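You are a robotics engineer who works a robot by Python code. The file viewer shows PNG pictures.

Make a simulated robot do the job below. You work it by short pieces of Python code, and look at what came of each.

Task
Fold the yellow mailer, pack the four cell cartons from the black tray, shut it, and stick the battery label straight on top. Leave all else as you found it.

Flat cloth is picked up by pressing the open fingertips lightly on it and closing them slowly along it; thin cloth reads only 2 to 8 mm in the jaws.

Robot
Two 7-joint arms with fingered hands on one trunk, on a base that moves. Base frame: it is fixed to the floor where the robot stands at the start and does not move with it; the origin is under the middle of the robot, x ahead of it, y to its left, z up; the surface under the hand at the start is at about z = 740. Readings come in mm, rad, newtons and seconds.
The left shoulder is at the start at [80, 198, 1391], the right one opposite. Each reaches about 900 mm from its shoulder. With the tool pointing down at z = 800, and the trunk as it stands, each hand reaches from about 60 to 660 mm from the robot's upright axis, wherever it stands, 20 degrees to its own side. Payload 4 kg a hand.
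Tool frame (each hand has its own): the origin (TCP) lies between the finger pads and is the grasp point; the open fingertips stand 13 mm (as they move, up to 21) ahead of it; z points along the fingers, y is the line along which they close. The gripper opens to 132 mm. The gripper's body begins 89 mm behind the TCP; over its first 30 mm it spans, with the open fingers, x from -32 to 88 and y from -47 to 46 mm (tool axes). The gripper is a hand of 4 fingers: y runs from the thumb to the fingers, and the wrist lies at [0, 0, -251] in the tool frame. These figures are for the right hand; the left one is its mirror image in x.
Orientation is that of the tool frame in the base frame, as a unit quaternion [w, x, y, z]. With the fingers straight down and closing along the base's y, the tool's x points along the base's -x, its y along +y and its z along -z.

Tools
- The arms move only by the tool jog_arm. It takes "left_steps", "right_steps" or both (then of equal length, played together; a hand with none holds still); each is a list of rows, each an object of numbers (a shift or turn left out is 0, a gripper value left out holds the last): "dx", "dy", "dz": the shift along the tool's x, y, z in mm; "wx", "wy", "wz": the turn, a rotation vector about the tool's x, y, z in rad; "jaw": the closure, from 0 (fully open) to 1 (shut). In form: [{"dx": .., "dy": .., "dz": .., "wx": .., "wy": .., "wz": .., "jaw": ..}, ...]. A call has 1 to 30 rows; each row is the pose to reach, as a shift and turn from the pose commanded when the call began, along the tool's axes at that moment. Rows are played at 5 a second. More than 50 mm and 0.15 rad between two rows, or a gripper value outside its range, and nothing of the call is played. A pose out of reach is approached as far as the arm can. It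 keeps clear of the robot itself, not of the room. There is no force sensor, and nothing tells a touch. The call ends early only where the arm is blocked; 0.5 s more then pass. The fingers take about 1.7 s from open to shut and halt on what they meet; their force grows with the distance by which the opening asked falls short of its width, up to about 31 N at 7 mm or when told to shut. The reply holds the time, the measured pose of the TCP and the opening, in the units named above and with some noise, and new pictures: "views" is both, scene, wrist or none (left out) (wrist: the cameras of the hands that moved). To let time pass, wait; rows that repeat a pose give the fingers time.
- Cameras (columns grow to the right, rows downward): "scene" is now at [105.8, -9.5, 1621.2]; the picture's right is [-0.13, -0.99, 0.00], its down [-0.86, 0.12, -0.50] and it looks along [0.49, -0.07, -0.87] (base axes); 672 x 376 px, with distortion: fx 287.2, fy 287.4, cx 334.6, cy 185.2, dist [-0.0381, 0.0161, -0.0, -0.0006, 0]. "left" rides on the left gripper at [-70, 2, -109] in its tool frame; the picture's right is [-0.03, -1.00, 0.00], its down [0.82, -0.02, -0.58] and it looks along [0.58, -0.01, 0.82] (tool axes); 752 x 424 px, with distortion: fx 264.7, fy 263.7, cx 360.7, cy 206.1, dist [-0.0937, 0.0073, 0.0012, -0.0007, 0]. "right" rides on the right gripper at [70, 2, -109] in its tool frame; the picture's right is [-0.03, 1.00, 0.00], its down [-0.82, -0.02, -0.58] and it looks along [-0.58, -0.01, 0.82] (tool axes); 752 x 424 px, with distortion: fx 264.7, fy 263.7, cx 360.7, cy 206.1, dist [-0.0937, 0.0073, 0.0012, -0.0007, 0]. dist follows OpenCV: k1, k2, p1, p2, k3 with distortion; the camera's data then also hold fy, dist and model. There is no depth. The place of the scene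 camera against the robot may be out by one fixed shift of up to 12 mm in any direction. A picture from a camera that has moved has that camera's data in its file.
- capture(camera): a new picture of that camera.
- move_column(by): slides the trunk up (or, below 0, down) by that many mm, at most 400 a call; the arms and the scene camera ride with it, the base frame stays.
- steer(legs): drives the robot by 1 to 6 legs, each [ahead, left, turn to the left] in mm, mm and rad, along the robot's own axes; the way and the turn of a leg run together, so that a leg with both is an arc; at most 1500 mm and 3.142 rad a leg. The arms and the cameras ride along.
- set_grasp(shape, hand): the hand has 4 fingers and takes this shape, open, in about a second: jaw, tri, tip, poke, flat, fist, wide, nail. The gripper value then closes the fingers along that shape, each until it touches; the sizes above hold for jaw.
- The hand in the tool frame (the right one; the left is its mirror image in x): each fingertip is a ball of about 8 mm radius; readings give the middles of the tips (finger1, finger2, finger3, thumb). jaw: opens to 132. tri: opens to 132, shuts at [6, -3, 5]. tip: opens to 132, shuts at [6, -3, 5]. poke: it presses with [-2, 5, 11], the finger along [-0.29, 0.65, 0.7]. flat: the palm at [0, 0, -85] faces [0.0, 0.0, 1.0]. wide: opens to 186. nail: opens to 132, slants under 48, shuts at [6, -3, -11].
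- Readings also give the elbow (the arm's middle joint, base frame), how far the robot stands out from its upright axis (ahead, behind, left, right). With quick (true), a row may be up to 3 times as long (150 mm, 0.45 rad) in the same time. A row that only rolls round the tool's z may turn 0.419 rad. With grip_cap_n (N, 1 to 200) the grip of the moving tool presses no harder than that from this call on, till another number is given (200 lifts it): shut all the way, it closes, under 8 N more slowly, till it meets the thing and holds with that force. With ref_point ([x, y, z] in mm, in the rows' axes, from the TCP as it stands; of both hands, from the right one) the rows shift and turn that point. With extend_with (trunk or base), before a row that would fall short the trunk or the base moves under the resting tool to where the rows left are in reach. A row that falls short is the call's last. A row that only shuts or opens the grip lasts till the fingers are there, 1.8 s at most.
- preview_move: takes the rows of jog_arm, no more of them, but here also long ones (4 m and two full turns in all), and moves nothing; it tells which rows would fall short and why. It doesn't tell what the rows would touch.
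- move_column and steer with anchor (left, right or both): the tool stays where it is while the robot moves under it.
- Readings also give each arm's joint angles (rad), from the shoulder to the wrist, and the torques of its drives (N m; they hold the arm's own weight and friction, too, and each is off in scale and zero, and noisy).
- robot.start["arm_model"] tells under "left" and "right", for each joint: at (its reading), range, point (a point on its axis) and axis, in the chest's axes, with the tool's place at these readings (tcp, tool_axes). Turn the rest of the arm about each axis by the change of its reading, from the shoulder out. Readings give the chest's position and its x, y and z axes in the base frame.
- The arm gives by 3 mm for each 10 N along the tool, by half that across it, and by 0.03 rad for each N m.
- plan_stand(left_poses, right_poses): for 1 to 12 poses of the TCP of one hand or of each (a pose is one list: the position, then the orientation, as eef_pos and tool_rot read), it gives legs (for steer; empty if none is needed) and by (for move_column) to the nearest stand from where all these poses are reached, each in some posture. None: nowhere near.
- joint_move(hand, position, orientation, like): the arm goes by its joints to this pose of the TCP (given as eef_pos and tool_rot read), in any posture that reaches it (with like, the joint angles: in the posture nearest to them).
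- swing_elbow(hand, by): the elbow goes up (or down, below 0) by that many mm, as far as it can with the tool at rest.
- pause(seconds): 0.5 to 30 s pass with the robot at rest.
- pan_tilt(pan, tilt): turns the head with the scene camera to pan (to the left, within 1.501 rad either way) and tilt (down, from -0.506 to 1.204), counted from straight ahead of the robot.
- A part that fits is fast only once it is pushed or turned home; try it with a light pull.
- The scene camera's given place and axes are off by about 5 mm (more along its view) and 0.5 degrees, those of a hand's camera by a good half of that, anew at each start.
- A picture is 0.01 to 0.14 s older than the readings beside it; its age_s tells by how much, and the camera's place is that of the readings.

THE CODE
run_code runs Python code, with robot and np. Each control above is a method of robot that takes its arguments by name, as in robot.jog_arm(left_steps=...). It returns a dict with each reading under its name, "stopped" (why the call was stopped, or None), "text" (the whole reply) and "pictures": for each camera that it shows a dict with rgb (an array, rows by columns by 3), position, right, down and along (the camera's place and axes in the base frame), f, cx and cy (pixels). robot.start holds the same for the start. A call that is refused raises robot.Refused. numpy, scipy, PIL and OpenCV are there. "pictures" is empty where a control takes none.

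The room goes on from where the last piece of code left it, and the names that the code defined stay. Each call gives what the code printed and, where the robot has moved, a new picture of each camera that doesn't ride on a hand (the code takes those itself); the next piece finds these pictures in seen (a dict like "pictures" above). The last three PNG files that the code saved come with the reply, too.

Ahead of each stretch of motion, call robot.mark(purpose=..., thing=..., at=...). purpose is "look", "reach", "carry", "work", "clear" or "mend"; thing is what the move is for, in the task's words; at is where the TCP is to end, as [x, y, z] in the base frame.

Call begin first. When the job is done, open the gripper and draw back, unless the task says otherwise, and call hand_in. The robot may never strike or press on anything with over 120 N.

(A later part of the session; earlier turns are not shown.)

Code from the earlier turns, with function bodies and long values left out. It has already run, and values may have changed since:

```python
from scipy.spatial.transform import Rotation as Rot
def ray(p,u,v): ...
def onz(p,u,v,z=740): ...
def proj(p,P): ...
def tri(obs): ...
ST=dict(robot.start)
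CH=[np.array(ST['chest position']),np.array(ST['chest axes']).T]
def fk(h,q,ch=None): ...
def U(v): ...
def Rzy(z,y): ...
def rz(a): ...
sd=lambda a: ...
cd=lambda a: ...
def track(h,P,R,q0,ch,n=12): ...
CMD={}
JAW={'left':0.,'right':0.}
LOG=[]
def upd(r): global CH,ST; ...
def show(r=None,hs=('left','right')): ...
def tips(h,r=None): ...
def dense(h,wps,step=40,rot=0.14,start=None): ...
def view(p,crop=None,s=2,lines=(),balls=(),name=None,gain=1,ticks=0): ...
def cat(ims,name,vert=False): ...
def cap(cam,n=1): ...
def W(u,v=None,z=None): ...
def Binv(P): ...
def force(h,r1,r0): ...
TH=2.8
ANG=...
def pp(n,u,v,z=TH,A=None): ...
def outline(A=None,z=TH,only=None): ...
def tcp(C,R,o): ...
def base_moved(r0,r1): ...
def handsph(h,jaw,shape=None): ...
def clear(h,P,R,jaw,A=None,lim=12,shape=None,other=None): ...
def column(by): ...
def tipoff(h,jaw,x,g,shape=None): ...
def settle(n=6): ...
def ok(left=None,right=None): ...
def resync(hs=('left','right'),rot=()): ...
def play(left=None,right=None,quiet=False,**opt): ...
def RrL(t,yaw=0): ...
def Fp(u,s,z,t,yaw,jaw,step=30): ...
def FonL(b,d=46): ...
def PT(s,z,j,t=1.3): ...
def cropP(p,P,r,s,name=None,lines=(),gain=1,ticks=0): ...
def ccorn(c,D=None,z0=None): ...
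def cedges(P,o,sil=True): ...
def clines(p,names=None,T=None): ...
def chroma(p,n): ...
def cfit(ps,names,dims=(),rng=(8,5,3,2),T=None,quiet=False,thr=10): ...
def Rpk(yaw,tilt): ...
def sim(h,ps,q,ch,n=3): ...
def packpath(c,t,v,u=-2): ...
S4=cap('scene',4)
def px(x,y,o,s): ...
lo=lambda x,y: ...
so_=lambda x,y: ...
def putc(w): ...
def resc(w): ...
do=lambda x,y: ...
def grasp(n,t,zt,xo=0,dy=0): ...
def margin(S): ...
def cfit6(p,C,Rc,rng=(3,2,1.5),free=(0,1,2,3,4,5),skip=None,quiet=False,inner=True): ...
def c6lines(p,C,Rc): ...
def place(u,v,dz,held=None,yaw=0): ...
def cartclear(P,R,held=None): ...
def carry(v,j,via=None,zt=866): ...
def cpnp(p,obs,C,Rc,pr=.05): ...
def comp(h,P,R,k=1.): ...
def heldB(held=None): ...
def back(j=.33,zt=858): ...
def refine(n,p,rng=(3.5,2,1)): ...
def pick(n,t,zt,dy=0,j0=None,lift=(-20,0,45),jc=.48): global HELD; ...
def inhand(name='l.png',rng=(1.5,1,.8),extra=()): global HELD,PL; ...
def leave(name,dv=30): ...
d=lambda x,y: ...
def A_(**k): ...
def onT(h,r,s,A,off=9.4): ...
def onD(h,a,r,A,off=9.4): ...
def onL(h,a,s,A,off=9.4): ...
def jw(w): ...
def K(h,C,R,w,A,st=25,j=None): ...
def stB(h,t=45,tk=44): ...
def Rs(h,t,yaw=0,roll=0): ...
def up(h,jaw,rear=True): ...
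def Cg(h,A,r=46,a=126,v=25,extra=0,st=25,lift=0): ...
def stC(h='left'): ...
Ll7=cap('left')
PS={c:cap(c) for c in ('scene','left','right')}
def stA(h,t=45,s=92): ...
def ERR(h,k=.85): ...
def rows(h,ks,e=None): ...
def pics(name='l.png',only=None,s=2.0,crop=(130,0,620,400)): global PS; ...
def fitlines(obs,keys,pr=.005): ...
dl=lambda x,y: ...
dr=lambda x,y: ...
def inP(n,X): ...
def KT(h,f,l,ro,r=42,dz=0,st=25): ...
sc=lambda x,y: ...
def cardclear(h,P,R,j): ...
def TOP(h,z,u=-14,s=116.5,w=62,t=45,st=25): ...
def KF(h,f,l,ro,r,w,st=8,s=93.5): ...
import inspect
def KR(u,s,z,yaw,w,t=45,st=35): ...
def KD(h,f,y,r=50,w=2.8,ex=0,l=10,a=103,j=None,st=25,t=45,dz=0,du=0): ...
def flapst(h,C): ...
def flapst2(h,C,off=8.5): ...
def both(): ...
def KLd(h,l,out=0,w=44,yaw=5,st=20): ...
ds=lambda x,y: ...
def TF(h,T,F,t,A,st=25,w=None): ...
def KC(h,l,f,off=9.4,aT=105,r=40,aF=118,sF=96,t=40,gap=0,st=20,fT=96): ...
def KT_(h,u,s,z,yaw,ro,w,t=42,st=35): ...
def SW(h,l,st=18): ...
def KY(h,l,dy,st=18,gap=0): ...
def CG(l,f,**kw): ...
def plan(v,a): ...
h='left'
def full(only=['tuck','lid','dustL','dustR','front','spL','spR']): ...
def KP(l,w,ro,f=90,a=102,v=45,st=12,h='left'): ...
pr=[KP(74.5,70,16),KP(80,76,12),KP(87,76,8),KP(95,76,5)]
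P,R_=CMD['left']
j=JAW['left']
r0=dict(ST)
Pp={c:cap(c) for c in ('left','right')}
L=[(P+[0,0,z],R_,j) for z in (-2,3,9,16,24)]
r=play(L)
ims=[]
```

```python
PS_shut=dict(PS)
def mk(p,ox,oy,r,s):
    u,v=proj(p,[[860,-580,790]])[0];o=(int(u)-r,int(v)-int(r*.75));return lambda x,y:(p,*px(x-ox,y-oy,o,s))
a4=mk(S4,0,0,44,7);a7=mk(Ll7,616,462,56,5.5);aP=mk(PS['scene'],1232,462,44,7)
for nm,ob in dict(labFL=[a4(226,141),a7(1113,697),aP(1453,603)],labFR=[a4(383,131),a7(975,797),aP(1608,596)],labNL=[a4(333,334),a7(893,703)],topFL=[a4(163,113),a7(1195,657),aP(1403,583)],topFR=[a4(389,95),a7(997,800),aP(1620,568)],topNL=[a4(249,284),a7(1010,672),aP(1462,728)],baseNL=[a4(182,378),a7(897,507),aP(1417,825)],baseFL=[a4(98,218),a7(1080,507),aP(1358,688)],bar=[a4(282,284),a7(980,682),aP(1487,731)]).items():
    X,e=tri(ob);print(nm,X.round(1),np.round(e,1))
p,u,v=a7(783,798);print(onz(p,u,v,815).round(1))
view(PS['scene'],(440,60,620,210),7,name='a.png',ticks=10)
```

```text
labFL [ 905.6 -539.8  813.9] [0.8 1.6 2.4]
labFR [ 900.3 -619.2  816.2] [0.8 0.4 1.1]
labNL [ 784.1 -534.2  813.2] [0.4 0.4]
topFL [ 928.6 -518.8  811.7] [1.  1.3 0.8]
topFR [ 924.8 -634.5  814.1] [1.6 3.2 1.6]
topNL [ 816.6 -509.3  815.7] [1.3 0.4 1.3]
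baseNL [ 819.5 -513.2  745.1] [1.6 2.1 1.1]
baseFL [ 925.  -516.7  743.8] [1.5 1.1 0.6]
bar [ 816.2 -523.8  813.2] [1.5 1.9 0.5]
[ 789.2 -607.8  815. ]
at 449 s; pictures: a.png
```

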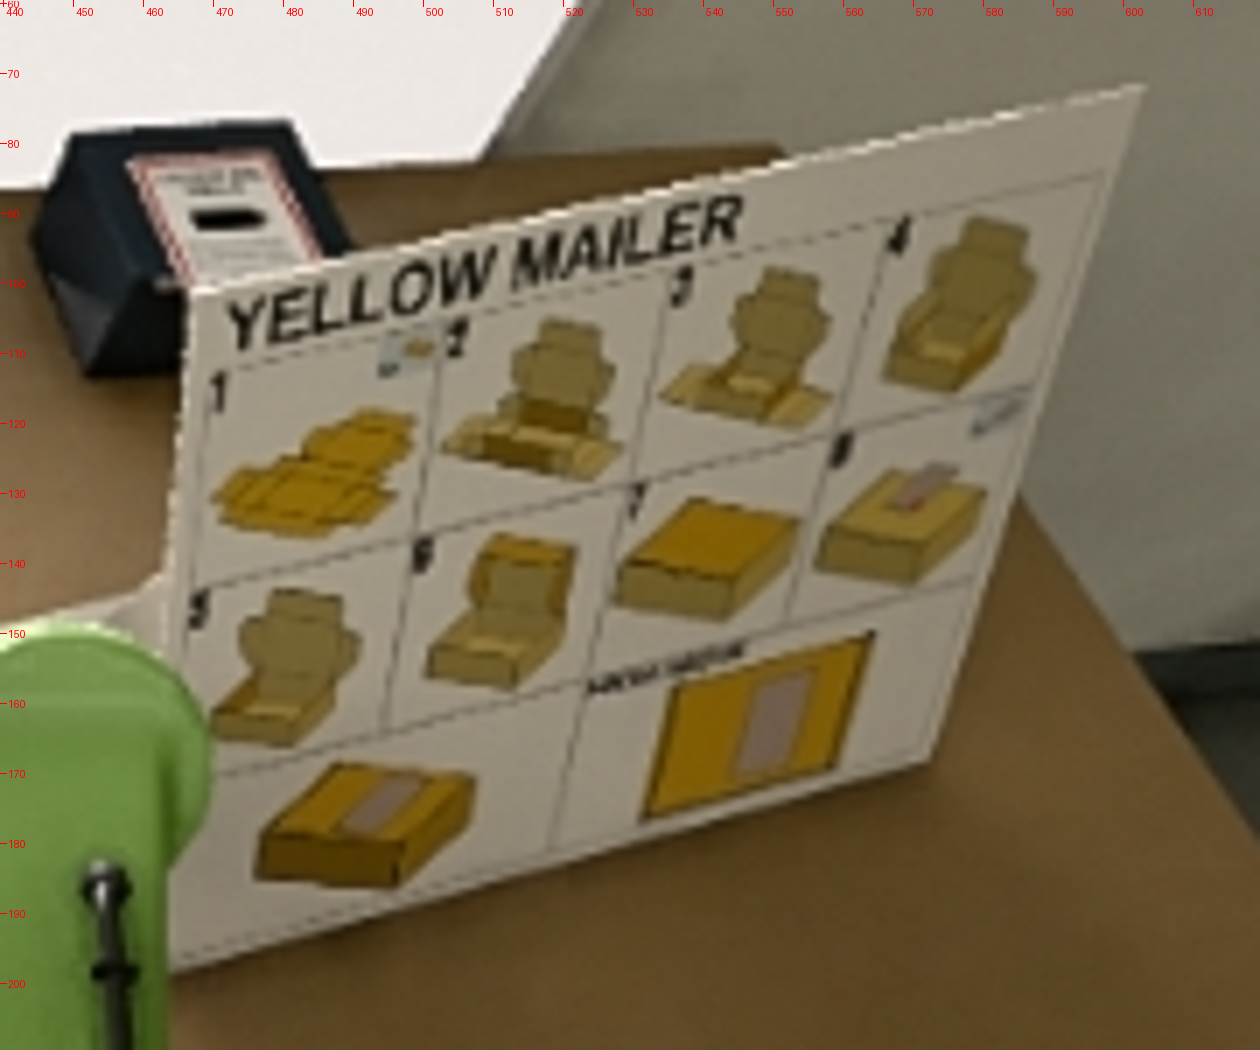

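```python
ALLP={}
def scan(n,o,d=0):
    if isinstance(o,dict):
        if 'rgb' in o and 'position' in o: ALLP[n]=o
        elif d<2:
            for k,v in list(o.items()):
                if isinstance(v,(dict,list)): scan(f'{n}[{k!r}]',v,d+1)
    elif isinstance(o,list) and d<2 and len(o)<400:
        for i,v in enumerate(o):
            if isinstance(v,dict): scan(f'{n}[{i}]',v,d+1)
for n,o in list(globals().items()):
    if n not in ('ALLP',): scan(n,o)
def vis(X):
    out=[];seen_=set()
    for n,p in ALLP.items():
        if id(p['rgb']) in seen_: continue
        seen_.add(id(p['rgb']));u,v=proj(p,[X])[0];H,Wd=p['rgb'].shape[:2]
        if 5<u<Wd-5 and 5<v<H-5: out.append((round(np.linalg.norm(np.array(X)-p['position'])),n,np.round(p['position']).tolist(),round(u),round(v)))
    return sorted(out)
print(len(ALLP))
for x in vis([830,-570,812])[:14]: print(x)
print()
for x in vis([450,-760,860])[:10]: print(x)
p=PS['scene'];print(onz(p,572,168,740).round(0),onz(p,603,72,1007).round(0),onz(p,467,101,1007).round(0),onz(p,464,198,740).round(0),onz(p,551,80,740).round(0),onz(p,620,180,740).round(0))
```

```text
139
(490, 'R4', [537.0, -208.0, 965.0], 597, 404)
(530, 'R1', [461.0, -305.0, 1085.0], 211, 292)
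(677, 'R0', [270.0, -307.0, 1086.0], 246, 345)
(682, 'PL', [494.0, 7.0, 953.0], 518, 418)
(695, "PA['right']", [304.0, -121.0, 877.0], 95, 406)
(707, 'L2', [428.0, 10.0, 861.0], 40, 250)
(727, 'p2', [488.0, 58.0, 947.0], 509, 402)
(739, 'L9', [483.0, 63.0, 973.0], 503, 401)
(789, 'p', [246.0, -84.0, 1025.0], 616, 346)
(827, 'L7', [484.0, 171.0, 935.0], 468, 330)
(868, "P5['left']", [385.0, 170.0, 906.0], 206, 66)
(870, "P3['left']", [385.0, 172.0, 906.0], 206, 64)
(870, "P4['left']", [385.0, 171.0, 909.0], 207, 65)
(870, 'PB', [383.0, 171.0, 906.0], 205, 64)

(537, 'R0', [270.0, -307.0, 1086.0], 29, 225)
(725, 'p', [246.0, -84.0, 1025.0], 427, 407)
(933, "P5['left']", [385.0, 170.0, 906.0], 352, 38)
(934, "P2['left']", [383.0, 171.0, 906.0], 351, 36)
(934, 'PB', [383.0, 171.0, 906.0], 351, 37)
(935, 'L7', [484.0, 171.0, 935.0], 329, 355)
(935, "P3['left']", [385.0, 172.0, 906.0], 352, 37)
(935, "P4['left']", [385.0, 171.0, 909.0], 353, 37)
(935, "PA['left']", [383.0, 171.0, 906.0], 351, 37)
(951, "P21['left']", [367.0, 186.0, 909.0], 355, 36)
[ 545. -840.  740.] [ 689. -807. 1007.] [ 622. -391. 1007.] [ 481. -441.  740.] [ 960. -985.  740.] [ 483. -973.  740.]
at 449 s; pictures: none, as the robot has not moved
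```

```python
cat([cat([view(ALLP[n],None,1.3,gain=1.3) for n in ('R1','R0')],None),cat([view(ALLP[n],None,1.3,gain=1.3) for n in ('L2','L7')],None),cat([view(ALLP[n],None,1.3,gain=1.3) for n in ('R4','PB')],None)],'a.png',True)
view(S4,(400,60,672,376),4,name='b.png',gain=1.2,ticks=20)
```

```text
at 449 s; pictures: a.png, b.png
```

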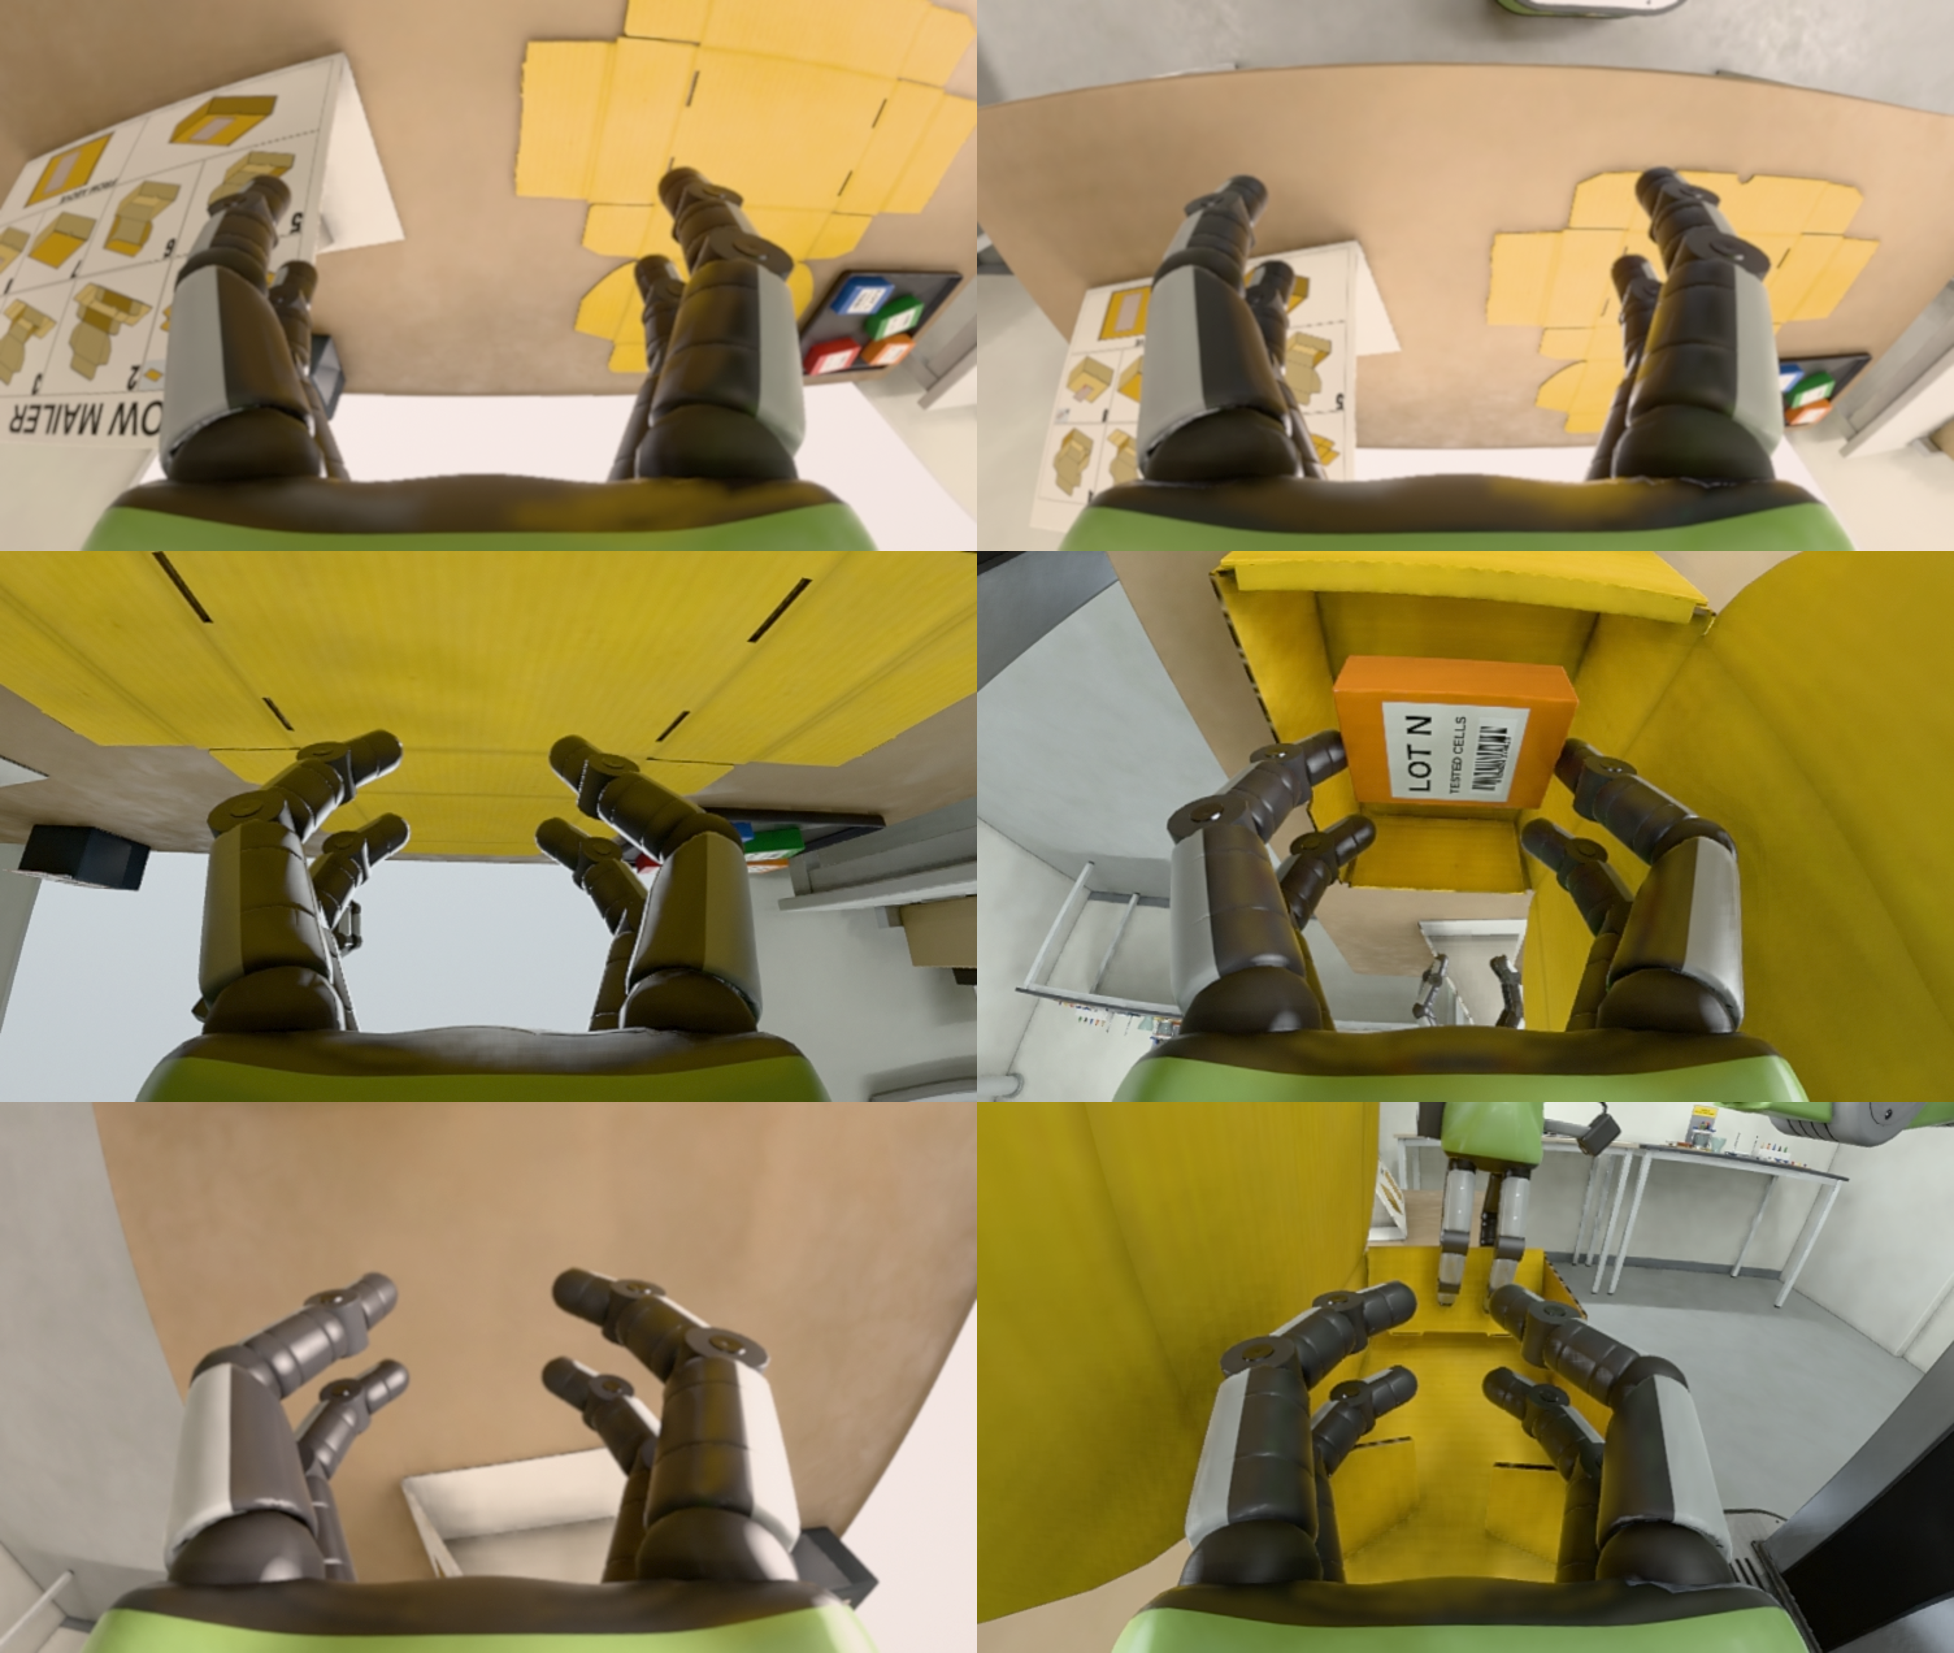

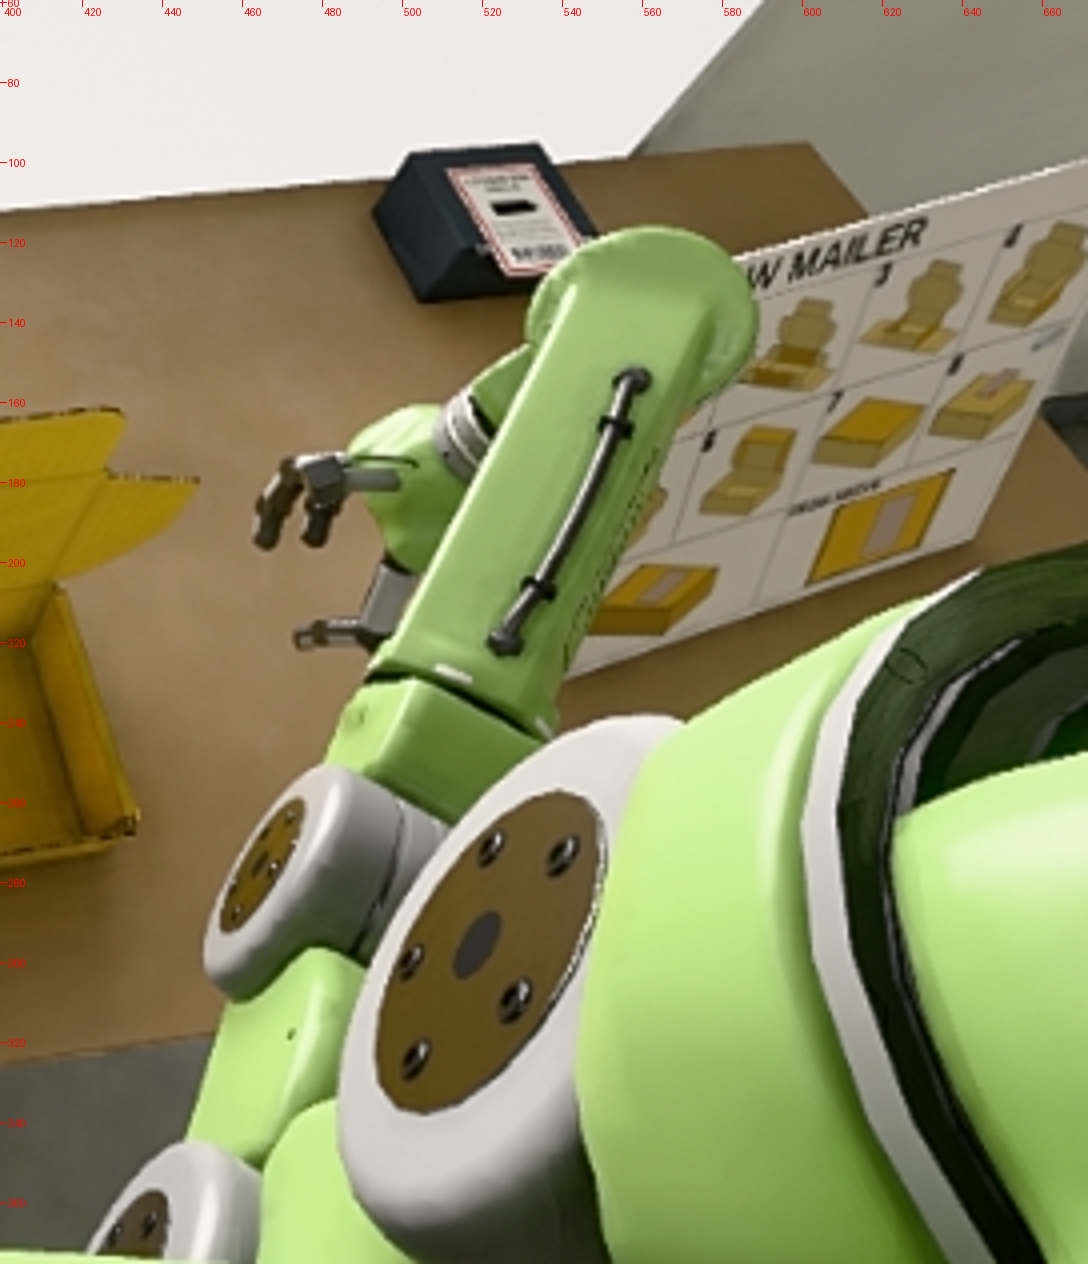

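```python
print({k:v for k,v in ST.items() if k not in('pictures','text') and not k.startswith(('left','right'))})
print(ST['text'][-700:])
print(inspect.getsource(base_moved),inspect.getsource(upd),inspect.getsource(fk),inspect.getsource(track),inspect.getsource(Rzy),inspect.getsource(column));print(CH)
for h in ('left','right'): print(h,robot.start[h+'_eef_pos'],robot.start[h+'_tool_rot'],robot.start[h+'_joint angles'],robot.start[h+'_elbow'])
def RLab(beta,pitch=8):
    z=np.array([cd(beta)*cd(pitch),-sd(beta)*cd(pitch),-sd(pitch)]);return Rzy(z,(0,0,1))
def q4(R): 
    x=Rot.from_matrix(R).as_quat();return [x[3],x[0],x[1],x[2]]
for b in (55,70,85):
    R=RLab(b);P=tcp([799,-575,812],R,[18,0,5])
    try: print(b,P.round(0),(P-251*R[:,2]).round(0),robot.plan_stand(left_poses=[P.tolist()+q4(R)])['text'])
    except Exception as e: print(e)
```

```text
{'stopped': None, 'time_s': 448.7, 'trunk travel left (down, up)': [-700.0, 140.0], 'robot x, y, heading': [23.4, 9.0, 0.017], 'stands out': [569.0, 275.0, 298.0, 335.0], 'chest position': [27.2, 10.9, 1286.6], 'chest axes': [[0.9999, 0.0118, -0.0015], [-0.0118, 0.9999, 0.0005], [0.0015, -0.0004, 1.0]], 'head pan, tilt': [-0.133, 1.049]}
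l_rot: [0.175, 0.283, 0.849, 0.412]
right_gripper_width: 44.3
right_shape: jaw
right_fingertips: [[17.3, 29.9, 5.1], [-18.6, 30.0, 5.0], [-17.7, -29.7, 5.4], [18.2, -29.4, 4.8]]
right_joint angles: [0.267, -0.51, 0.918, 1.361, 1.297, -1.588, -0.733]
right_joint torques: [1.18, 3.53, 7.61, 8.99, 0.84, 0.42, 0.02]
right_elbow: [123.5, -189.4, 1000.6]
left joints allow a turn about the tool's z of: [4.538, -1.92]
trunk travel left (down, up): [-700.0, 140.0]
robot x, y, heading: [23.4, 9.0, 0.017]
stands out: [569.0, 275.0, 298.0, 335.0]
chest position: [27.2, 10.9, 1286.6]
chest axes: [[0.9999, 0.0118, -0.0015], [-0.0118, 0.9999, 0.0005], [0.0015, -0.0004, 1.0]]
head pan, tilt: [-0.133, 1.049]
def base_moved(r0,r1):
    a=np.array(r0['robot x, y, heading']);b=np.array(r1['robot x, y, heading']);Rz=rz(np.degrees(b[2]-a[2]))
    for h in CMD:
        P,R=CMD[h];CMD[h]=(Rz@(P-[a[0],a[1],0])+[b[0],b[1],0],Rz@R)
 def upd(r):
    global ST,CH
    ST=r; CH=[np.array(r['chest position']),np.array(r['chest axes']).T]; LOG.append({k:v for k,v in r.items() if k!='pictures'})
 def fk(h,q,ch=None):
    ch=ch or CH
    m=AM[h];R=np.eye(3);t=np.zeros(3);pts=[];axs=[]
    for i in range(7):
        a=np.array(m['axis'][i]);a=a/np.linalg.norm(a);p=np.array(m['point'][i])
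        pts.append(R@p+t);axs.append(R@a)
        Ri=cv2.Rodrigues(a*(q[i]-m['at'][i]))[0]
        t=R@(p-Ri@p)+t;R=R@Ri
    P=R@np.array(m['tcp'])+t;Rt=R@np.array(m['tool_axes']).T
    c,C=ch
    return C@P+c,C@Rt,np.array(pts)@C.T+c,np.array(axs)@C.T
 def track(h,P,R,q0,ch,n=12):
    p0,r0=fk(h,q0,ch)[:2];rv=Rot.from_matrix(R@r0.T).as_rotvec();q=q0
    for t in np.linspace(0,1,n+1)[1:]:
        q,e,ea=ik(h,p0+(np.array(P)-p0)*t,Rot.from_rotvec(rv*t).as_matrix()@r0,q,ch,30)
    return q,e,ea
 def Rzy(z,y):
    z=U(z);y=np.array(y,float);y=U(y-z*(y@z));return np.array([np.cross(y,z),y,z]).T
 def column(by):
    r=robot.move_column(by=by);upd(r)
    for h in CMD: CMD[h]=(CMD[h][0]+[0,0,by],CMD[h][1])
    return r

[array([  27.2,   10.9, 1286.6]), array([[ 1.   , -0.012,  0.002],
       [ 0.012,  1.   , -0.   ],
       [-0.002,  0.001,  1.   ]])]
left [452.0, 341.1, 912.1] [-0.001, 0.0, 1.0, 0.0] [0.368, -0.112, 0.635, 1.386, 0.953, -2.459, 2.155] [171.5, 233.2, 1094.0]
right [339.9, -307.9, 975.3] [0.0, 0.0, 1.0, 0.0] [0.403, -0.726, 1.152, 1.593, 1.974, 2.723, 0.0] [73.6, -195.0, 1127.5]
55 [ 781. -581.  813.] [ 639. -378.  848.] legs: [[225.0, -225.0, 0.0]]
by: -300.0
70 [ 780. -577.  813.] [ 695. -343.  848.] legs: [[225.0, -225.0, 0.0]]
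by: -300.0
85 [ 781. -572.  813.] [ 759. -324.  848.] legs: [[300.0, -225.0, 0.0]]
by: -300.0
at 449 s; pictures: scene
```

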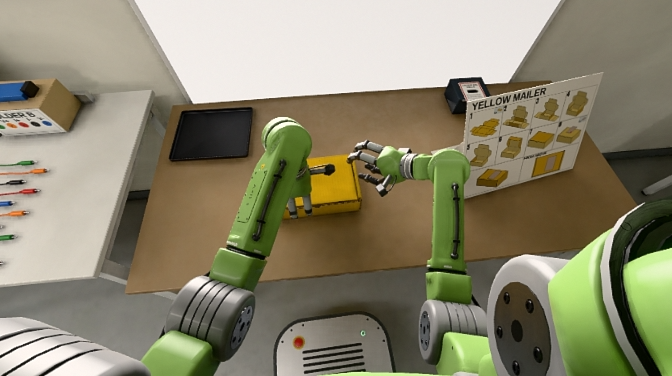

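```python
V=vis([0,10,740])
for x in V[:14]: print(x)
names=[x[1] for x in V[:4]]+["PS_shut['left']"]
ims=[view(ALLP[n],None,1.3,gain=1.4) for n in names[:4]]
cat([cat(ims[:2],None),cat(ims[2:4],None)],'a.png',True) if len(ims)>=4 else cat(ims,'a.png',True)
B_=np.array([r_['robot x, y, heading']+[r_['chest position'][2],r_['time_s']] for r_ in LOG if 'robot x, y, heading' in r_]);i=np.r_[0,np.where(np.abs(np.diff(B_[:,:4],axis=0)).max(1)>12)[0]+1];print(B_[i].round(2))
```

```text
(439, "P19['left']", [365.0, 188.0, 908.0], 708, 256)
(440, "P21['left']", [367.0, 186.0, 909.0], 721, 244)
(441, "P20['left']", [366.0, 188.0, 910.0], 707, 257)
(447, "P2['left']", [383.0, 171.0, 906.0], 724, 254)
(447, "PA['left']", [383.0, 171.0, 906.0], 723, 254)
(448, 'PB', [383.0, 171.0, 906.0], 724, 254)
(449, "P3['left']", [385.0, 172.0, 906.0], 724, 254)
(449, "P5['left']", [385.0, 170.0, 906.0], 728, 254)
(450, "P18['left']", [369.0, 190.0, 925.0], 693, 266)
(451, "P4['left']", [385.0, 171.0, 909.0], 725, 255)
(678, 'L0', [521.0, 342.0, 1020.0], 509, 332)
(678, "Q0['scene']", [-86.0, -10.0, 1412.0], 320, 307)
(678, "Q1['scene']", [-86.0, -11.0, 1412.0], 320, 307)
(678, "Q2['scene']", [-86.0, -10.0, 1412.0], 320, 307)
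[[ 184.9    -1.1     0.01 1386.7     3.  ]
 [ 184.8    -1.1     0.01 1256.1    11.9 ]
 [ -16.6     1.6     0.   1251.2    53.1 ]
 [ -16.6     1.6     0.   1195.5    80.  ]
 [-181.8    -2.8     0.01 1187.5   122.7 ]
 [-181.8    -2.8     0.01 1272.    289.1 ]
 [ 175.2   162.8    -0.01 1268.1   296.7 ]
 [ -61.      6.7     0.01 1262.5   372.9 ]
 [ -61.      6.7     0.01 1297.2   375.7 ]
 [  23.4     9.      0.02 1290.4   395.9 ]]
at 449 s; pictures: a.png
```

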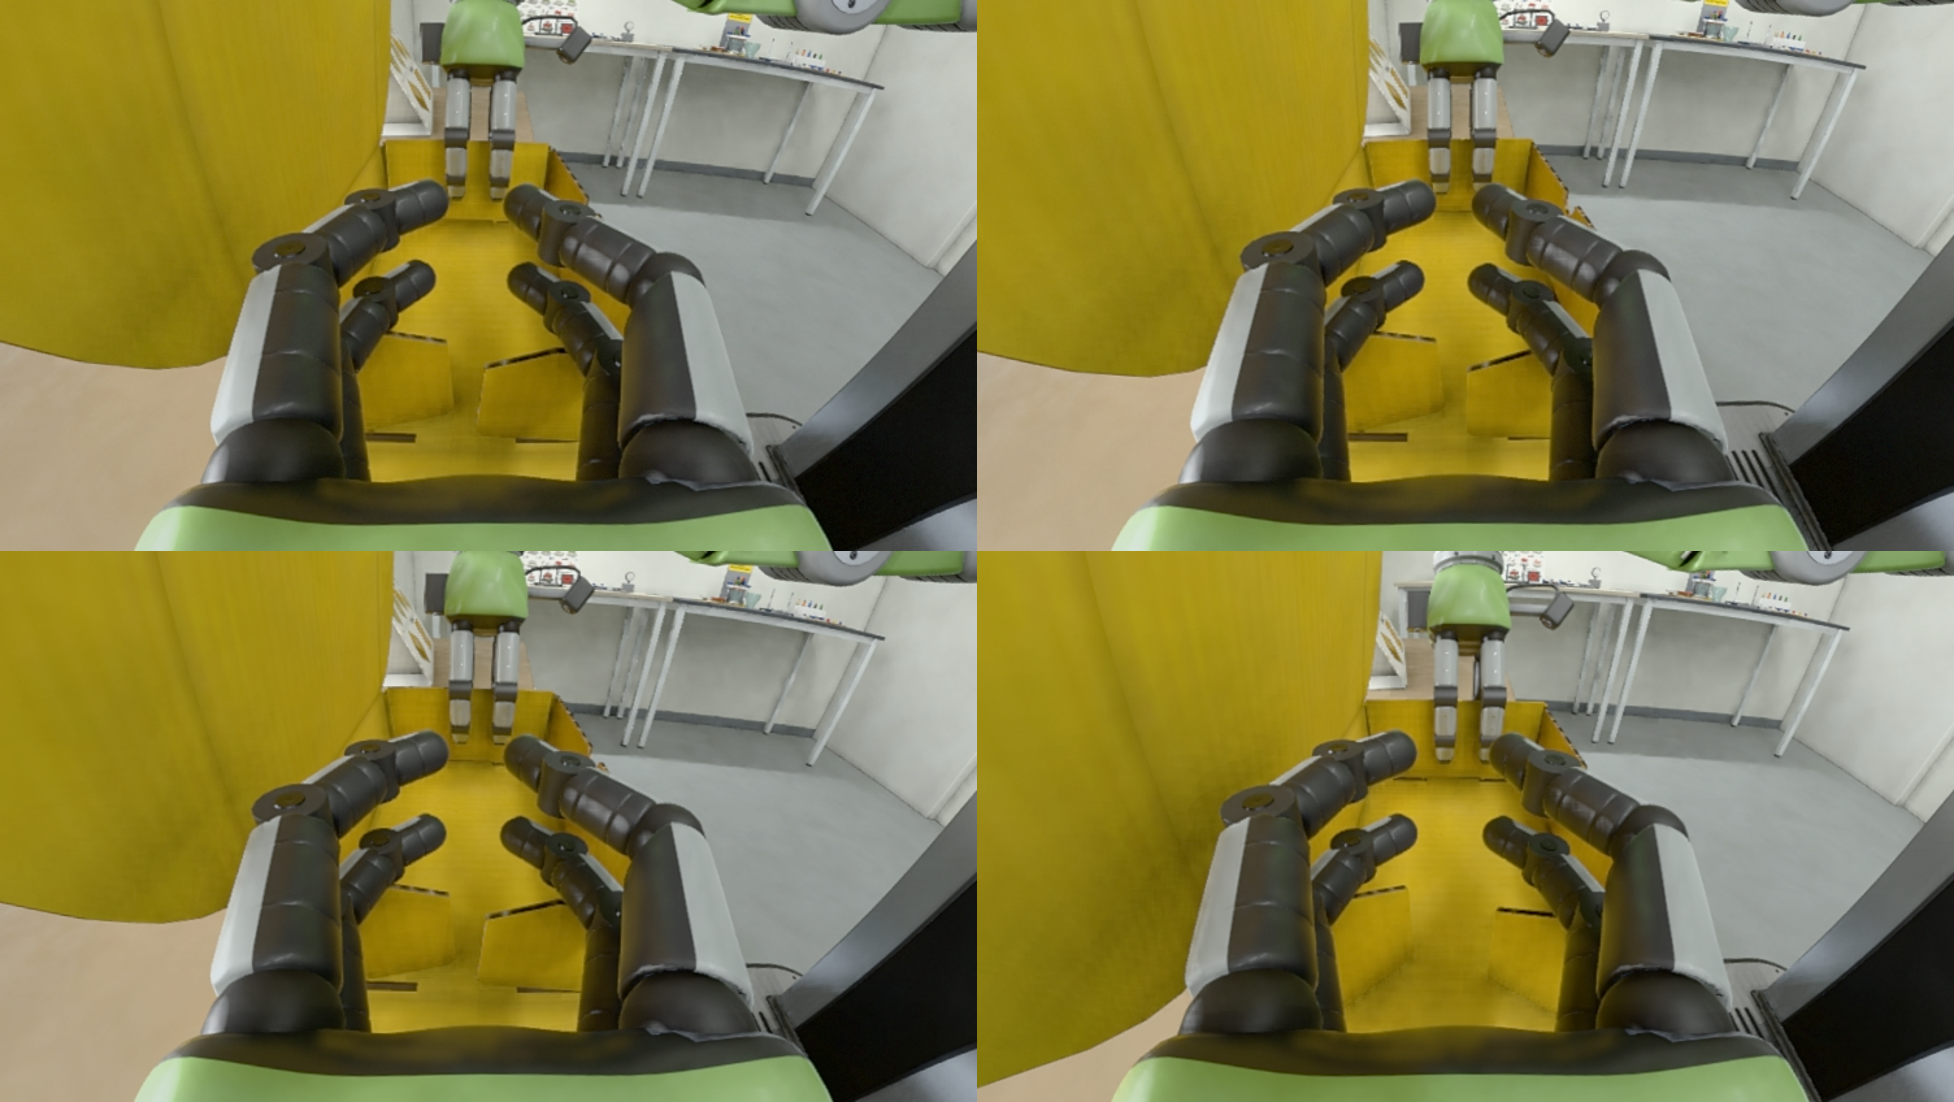

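```python
pa=PS_shut['left'];pb=ALLP["P2['left']"]
def bear(p,u,v,base):
    r=ray(p,u,v);o=np.array(p['position'])[:2]-base;return o,U(np.r_[r[:2],0])[:2]
A1=lambda x,y:bear(pa,*px(x,y,(0,0),1.32),np.array([23.4,9.]));B1=lambda x,y:bear(pb,*px(x-977,y-551,(0,0),1.3),np.array([-181.8,-2.8]))
def isect(a,b):
    t=np.linalg.solve(np.c_[a[1],-b[1]],b[0]-a[0]);return (a[0]+t[0]*a[1]).round(0)
print('outer right',isect(A1(940,15),B1(1900,858)),'dark right',isect(A1(940,78),B1(1900,925)),'dark left',isect(A1(940,203),B1(1930,1068)))
o,d=A1(900,252)
for x in (0,-50,-100,-150): print(x,(o+d*(x-o[0])/d[0]).round(0))
```

```text
outer right [-100. -147.] dark right [-68. -70.] dark left [-133.   73.]
0 [  0. 115.]
-50 [-50. 131.]
-100 [-100.  146.]
-150 [-150.  162.]
at 449 s; pictures: none, as the robot has not moved
```

```python
CARD=dict(a=np.array([474,-418,740.]),b=np.array([620,-390,1007.]),c=np.array([689,-807,1007.]),d=np.array([545,-840,740.]))
def cardpts():
    a,b,c,d=[CARD[k] for k in 'abcd'];g=np.linspace(0,1,31);t=np.linspace(0,1,45)
    F=np.array([(a+(b-a)*s)*(1-x)+(d+(c-d)*s)*x for s in g for x in t]);f=np.array([188,29,0.])
    return np.vstack([F,np.array([(a+f*s)*(1-x)+(d+f*s)*x+[0,0,3] for s in g[::2] for x in t])])
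from scipy.spatial import cKDTree
CT=cKDTree(cardpts())
def cc(h,P,R,j):
    C,rad,nm=handsph(h,j);X=C@R.T+P;d=CT.query(X)[0]-rad;i=d.argmin();t=(X[:,2]-rad-740);k=t.argmin();return f"card {nm[i]} {d[i]:.0f} table {nm[k]} {t[k]:.0f}"
def armc(h,q,ch):
    pts=fk(h,q,ch)[2];seg=np.vstack([np.linspace(pts[1],pts[3],10),np.linspace(pts[3],pts[5],14)]);return round(CT.query(seg)[0].min()-55),pts[3].round(0)
def chest(x,y,hd,z=1286): Rz=rz(hd);return [np.array([x,y,z])+Rz@[4,2,0],Rz]
def torel(P,R,ch0,ch1): M=ch1[1]@ch0[1].T;return M@(P-ch0[0])+ch1[0],M@R
qs=np.array([0.239,-0.22,0.689,0.963,1.96,-1.201,-1.354])
for hd,x,y in ((-30,200,-300),(-45,180,-220),(-45,200,-260),(-60,170,-200),(-60,140,-200)):
  for b in (60,72):
    R=RLab(b,4);P=tcp([799,-575,812],R,[18,0,5]);ch=chest(x,y,hd)
    q,e,ea=track('left',P,R,qs,ch,20);q2,e2,_=track('left',P-R[:,2]*130+[0,0,20],R,q,ch,10);q3,e3,_=track('left',P-R[:,2]*230+[0,0,70],R,q2,ch,10)
    print(hd,x,y,b,q.round(2),round(e,1),armc('left',q,ch),cc('left',P,R,.8),'| back',q2[:4].round(2),q3[:4].round(2))
```

```text
-30 200 -300 60 [-0.07 -0.09  0.4   0.9   2.25 -0.61 -2.03] 0.0 (36, array([ 430., -208.,  970.])) card wristhousing 27 table T-p 23 | back [ 0.17 -0.58  0.63  1.23] [ 0.55 -0.92  0.78  1.51]
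-30 200 -300 72 [ 0.05  0.01  0.41  0.75  2.11 -0.96 -1.79] 0.0 (54, array([ 464., -216.,  980.])) card wristhousing 45 table T-p 23 | back [ 0.37 -0.39  0.64  1.05] [ 0.71 -0.62  0.8   1.26]
-45 180 -220 60 [ 0.1  -0.02  0.34  0.9   2.34 -0.53 -2.15] 0.0 (36, array([ 444., -190.,  970.])) card wristhousing 27 table T-p 23 | back [ 0.3  -0.56  0.61  1.23] [ 0.62 -0.94  0.77  1.52]
-45 180 -220 72 [ 0.23  0.06  0.38  0.73  2.15 -0.88 -1.86] 0.0 (54, array([ 476., -197.,  982.])) card wristhousing 45 table T-p 23 | back [ 0.52 -0.4   0.63  1.06] [ 0.86 -0.66  0.8   1.3 ]
-45 200 -260 60 [ 0.16 -0.2   0.43  1.    2.25 -0.57 -2.05] 0.0 (36, array([ 432., -201.,  966.])) card wristhousing 27 table T-p 23 | back [ 0.42 -0.67  0.63  1.31] [ 0.88 -1.    0.76  1.57]
-45 200 -260 72 [ 0.3  -0.12  0.47  0.85  2.09 -0.94 -1.77] 0.0 (54, array([ 463., -211.,  974.])) card wristhousing 45 table T-p 23 | back [ 0.65 -0.49  0.66  1.13] [ 1.03 -0.71  0.81  1.33]
-60 170 -200 60 [ 0.44 -0.14  0.41  0.94  2.25 -0.59 -2.04] 0.0 (36, array([ 431., -205.,  968.])) card wristhousing 27 table T-p 23 | back [ 0.69 -0.62  0.63  1.26] [ 1.1  -0.96  0.77  1.54]
-60 170 -200 72 [ 0.57 -0.05  0.44  0.79  2.1  -0.95 -1.78] 0.0 (54, array([ 464., -213.,  977.])) card wristhousing 45 table T-p 23 | back [ 0.9  -0.44  0.65  1.08] [ 1.26 -0.66  0.81  1.29]
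-60 140 -200 60 [ 0.48 -0.04  0.39  0.85  2.23 -0.64 -2.01] 0.0 (35, array([ 426., -217.,  973.])) card wristhousing 27 table T-p 23 | back [ 0.73 -0.54  0.64  1.19] [ 1.09 -0.87  0.79  1.46]
-60 140 -200 72 [ 0.6   0.08  0.38  0.69  2.12 -1.   -1.79] 0.0 (54, array([ 463., -224.,  985.])) card wristhousing 45 table T-p 23 | back [ 0.91 -0.33  0.63  1.  ] [ 1.23 -0.56  0.8   1.21]
at 449 s; pictures: none, as the robot has not moved
```

```python
ANG.update(back=90,lid=90.5,tuck=86,dustL=89,dustR=89)
BETA=70;STAND=(172,-222,-45)
chT=chest(*STAND);ch0=chest(23.4,9,np.degrees(.017))
Rg=RLab(BETA+3,4);Pg=tcp([799,-575,812],Rg,[18,0,5])
Ppre=np.array([778,-418,908.]);Pr,Rr=torel(Ppre,Rg,chT,ch0);print(Pr.round(0),Rr.round(2))
P0,R0=CMD['left']
wps=[(P0+[25,60,45],Rs('left',18,0,22),jw(60),40),(P0+[60,150,62],Rs('left',30,0,60),jw(40),40),(Pr,Rr,jw(28),40)]
L=dense('left',wps);S=sim('left',L,np.array(ST['left_joint angles']),CH);print(len(L),margin(S));print(S[::2].round(2));print([c for p in L for c in clear('left',*p,lim=20)])
qpre=S[-1,:7];qR=np.array(ST['right_joint angles'])
q,e,_=track('left',Pg,Rg,qpre,chT,15);print('grasp',q.round(2),e,armc('left',q,chT),cc('left',Pg,Rg,jw(28)))
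path=[(23.4,9,1),(40,-35,-30),(172,-222,-45)]
for a,b in zip(path[:-1],path[1:]):
    for t in np.linspace(0,1,6)[1:]:
        s=np.array(a)*(1-t)+np.array(b)*t;ch=chest(*s);pl=torel(Pr,Rr,ch0,ch);pr=torel(*CMD['right'],ch0,ch)
        print(s.round(0),'L',pl[0].round(0),cc('left',*pl,jw(28)),clear('left',*pl,jw(28),lim=30)[:1],armc('left',qpre,ch)[0],'R',pr[0].round(0),cc('right',*pr,JAW['right']),clear('right',*pr,JAW['right'],lim=30)[:1],armc('right',qR,ch)[0])
```

```text
[585. 309. 908.] [[ 0.45  0.06  0.89]
 [ 0.89 -0.03 -0.45]
 [ 0.    1.   -0.07]]
13 -0.02387793508508884
[[-0.34 -0.51  1.36  1.    0.71 -2.06  1.02  0.  ]
 [-0.17 -0.64  1.34  1.21  0.8  -1.9   0.76  0.  ]
 [ 0.02 -0.73  1.24  1.4   0.89 -1.7   0.42  0.  ]
 [ 0.22 -0.74  1.08  1.51  1.05 -1.47 -0.02  0.  ]
 [ 0.42 -0.66  0.92  1.48  1.38 -1.38 -0.48  0.  ]
 [ 0.57 -0.52  0.78  1.38  1.62 -1.33 -0.86  0.  ]
 [ 0.68 -0.31  0.62  1.21  1.91 -1.37 -1.21  0.  ]]
[]
grasp [ 0.26  0.13  0.26  0.79  2.12 -0.92 -1.81] 0.007894861979790736 (57, array([ 475., -200.,  979.])) card wristhousing 47 table T-p 22
[27.  0. -5.] L [618. 238. 908.] card F-d 606 table T-p 118 [] 680 R [ 543. -181.  873.] card sensor 124 table T+d 97 [] 167
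[ 30.  -9. -11.] L [643. 164. 908.] card F-d 533 table T-p 118 [] 644 R [ 523. -245.  873.] card sensor 102 table T+d 97 [] 183
[ 33. -17. -18.] L [662.  87. 908.] card F-d 460 table T-p 118 [] 599 R [ 498. -306.  873.] card T-m 75 table T+d 97 [] 213
[ 37. -26. -24.] L [673.  10. 908.] card F-d 386 table T-p 118 [] 548 R [ 468. -363.  873.] card T-d 57 table T+d 97 [] 250
[ 40. -35. -30.] L [676. -67. 908.] card F-d 312 table T-p 118 [] 489 R [ 432. -416.  873.] card F-d 82 table T+d 97 [] 292
[ 66. -72. -33.] L [ 700. -138.  908.] card F-d 250 table T-p 118 [] 423 R [ 438. -474.  873.] card F-d 86 table T+d 97 [] 297
[  93. -110.  -36.] L [ 722. -209.  908.] card F-d 197 table T-p 118 [] 359 R [ 443. -530.  873.] card F-d 91 table T+d 97 [] 301
[ 119. -147.  -39.] L [ 742. -279.  908.] card F-d 157 table T-p 118 [] 295 R [ 447. -585.  873.] card F+d 95 table T+d 97 [] 306
[ 146. -185.  -42.] L [ 761. -349.  908.] card cam 127 table T-p 118 [] 234 R [ 450. -639.  873.] card F+d 100 table T+d 97 [] 310
[ 172. -222.  -45.] L [ 778. -418.  908.] card cam 91 table T-p 118 [] 175 R [ 452. -692.  873.] card F+d 104 table T+d 97 [] 315
at 449 s; pictures: none, as the robot has not moved
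```

```python
wps=[(P0+[55,55,48],Rs('left',18,0,20),jw(60),40),(P0+[105,150,62],Rs('left',30,0,58),jw(40),40),(Pr+[12,0,0],Rr,jw(28),40)]
L=dense('left',wps);S=sim('left',L,np.array(ST['left_joint angles']),CH);print(len(L),margin(S),S[:,2].max());print([c for p in L for c in clear('left',*p,lim=16)]);ok(L)
robot.mark(purpose='reach',thing='battery label',at=L[-1][0].tolist())
r=play(L);PS={c:cap(c) for c in ('scene','left','right')};PS_box=dict(PS)
view(PS['scene'],(240,120,400,240),7,outline(z=0,only=['lid','front','spL','spR']),name='s.png')
```

```text
12 0.13531408417783586 1.3457803880158634
[]
every row is in reach
left fingertips at the last pose, as now bent (base frame): [[593.0, 288.0, 953.0], [609.0, 321.0, 953.0], [602.0, 323.0, 861.0], [586.0, 291.0, 862.0]]
t 451.7 stopped: None chest [27.8, 12.2, 1287.0]
left [591.9 309.9 908.1]  err [-5.6  1.4  0.1] [-0.2  0.8  1. ] w 27.4 jaw 
   tips [[-18.3, 21.1, 4.7], [17.9, 22.3, 5.1], [18.2, -22.4, 4.4], [-18.4, -21.9, 5.1]] 
   q [0.661, -0.314, 0.62, 1.22, 1.876, -1.328, -1.199] tq [-0.98, 6.68, 10.95, 7.88, 1.13, 0.52, 0.01] elb [129.5, 231.0, 978.8]
at 452 s; pictures: scene, s.png
```

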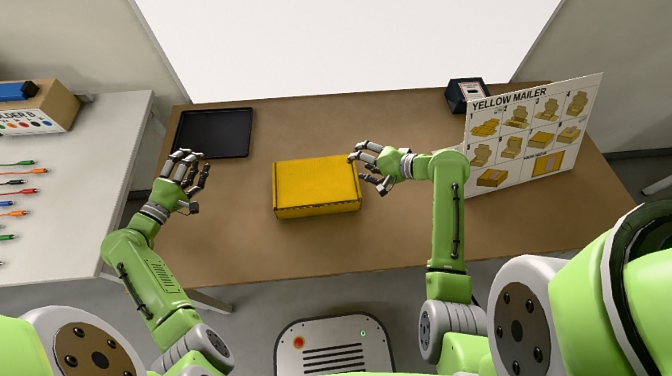

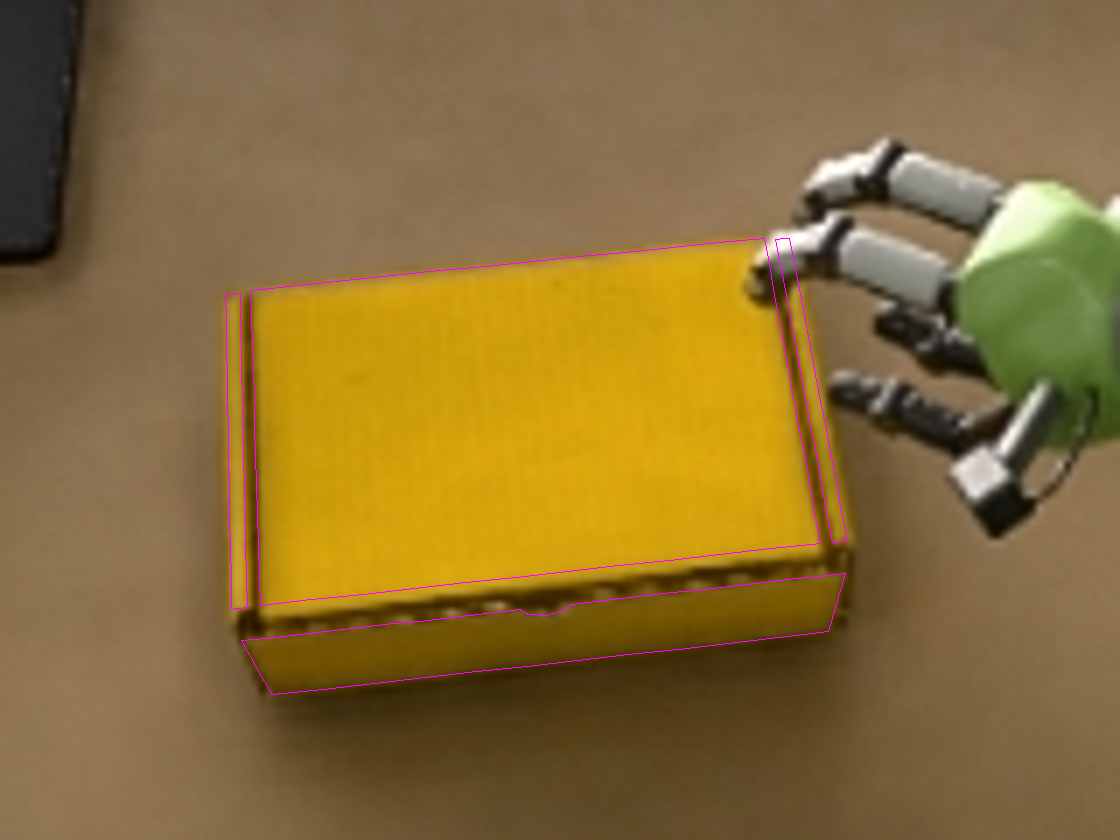

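```python
Sbox=cap('scene',4)
def legs_to(cur,targets):
    out=[];x,y,th=cur
    for X,Y,T in targets:
        d=T-th;v=rz(-np.degrees(th))[:2,:2]@[X-x,Y-y]
        if abs(d)>1e-4: V=np.array([[np.sin(d),np.cos(d)-1],[1-np.cos(d),np.sin(d)]])/d;v=np.linalg.solve(V,v)
        out.append([float(v[0]),float(v[1]),float(d)]);x,y,th=X,Y,T
    return out
cur=ST['robot x, y, heading'];lg=legs_to(cur,[(30,-25,np.radians(-45)),(168,-222,np.radians(-45))]);print(np.round(lg,2))
robot.mark(purpose='reach',thing='battery label',at=[778,-418,908])
r0=dict(ST);r=robot.steer(legs=lg);upd(r);base_moved(r0,r);resync();show(r);print(r['robot x, y, heading'],r['text'][:200])
PS={c:cap(c) for c in ('scene','left','right')}
cat([view(PS[h],None,1.3,gain=1.3) for h in ('left','right')],'l.png');cropP(PS['scene'],[800,-520,812],90,6,name='s.png',gain=1.3)
```

```text
[[ 19.28 -29.88  -0.8 ]
 [236.88 -41.72   0.  ]]
left resync [-6.3  7.9 -0.4]
right resync [-2.   1.1  0.6]
t 456.4 stopped: None chest [171.8, -221.5, 1287.7]
left [ 779.8 -415.2  907.4]  err [-0.2  1.2 -0.2] [0.6 0.8 1.3] w 27.4 jaw 
   tips [[-18.3, 21.1, 4.7], [17.9, 22.3, 5.1], [18.2, -22.4, 4.4], [-18.4, -21.9, 5.1]] 
   q [0.661, -0.316, 0.621, 1.222, 1.874, -1.328, -1.196] tq [-0.48, 6.51, 10.83, 7.75, 1.25, 0.39, -0.03] elb [396.3, -140.2, 978.2]
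right [ 451.2 -688.8  873.2]  err [ 1.2 -0.4 -0.6] [0.1 0.3 1.1] w 44.3 jaw 
   tips [[17.3, 29.9, 5.1], [-18.6, 30.0, 5.0], [-17.7, -29.7, 5.4], [18.2, -29.4, 4.8]] 
   q [0.267, -0.51, 0.918, 1.361, 1.297, -1.588, -0.733] tq [1.19, 3.71, 7.86, 9.23, 0.87, 0.47, 0.07] elb [99.3, -431.5, 999.5]
[171.9, -220.0, -0.785] time_s: 456.4
left_eef_pos: [779.8, -415.2, 907.4]
left_tool_rot: [0.669, 0.726, 0.121, 0.104]
left_gripper_width: 27.4
left_shape: jaw
left_fingertips: [[-18.3, 21.1, 4.7], [17.9, 22.3, 5.1], [18.2,
at 456 s; pictures: scene, l.png, s.png
```

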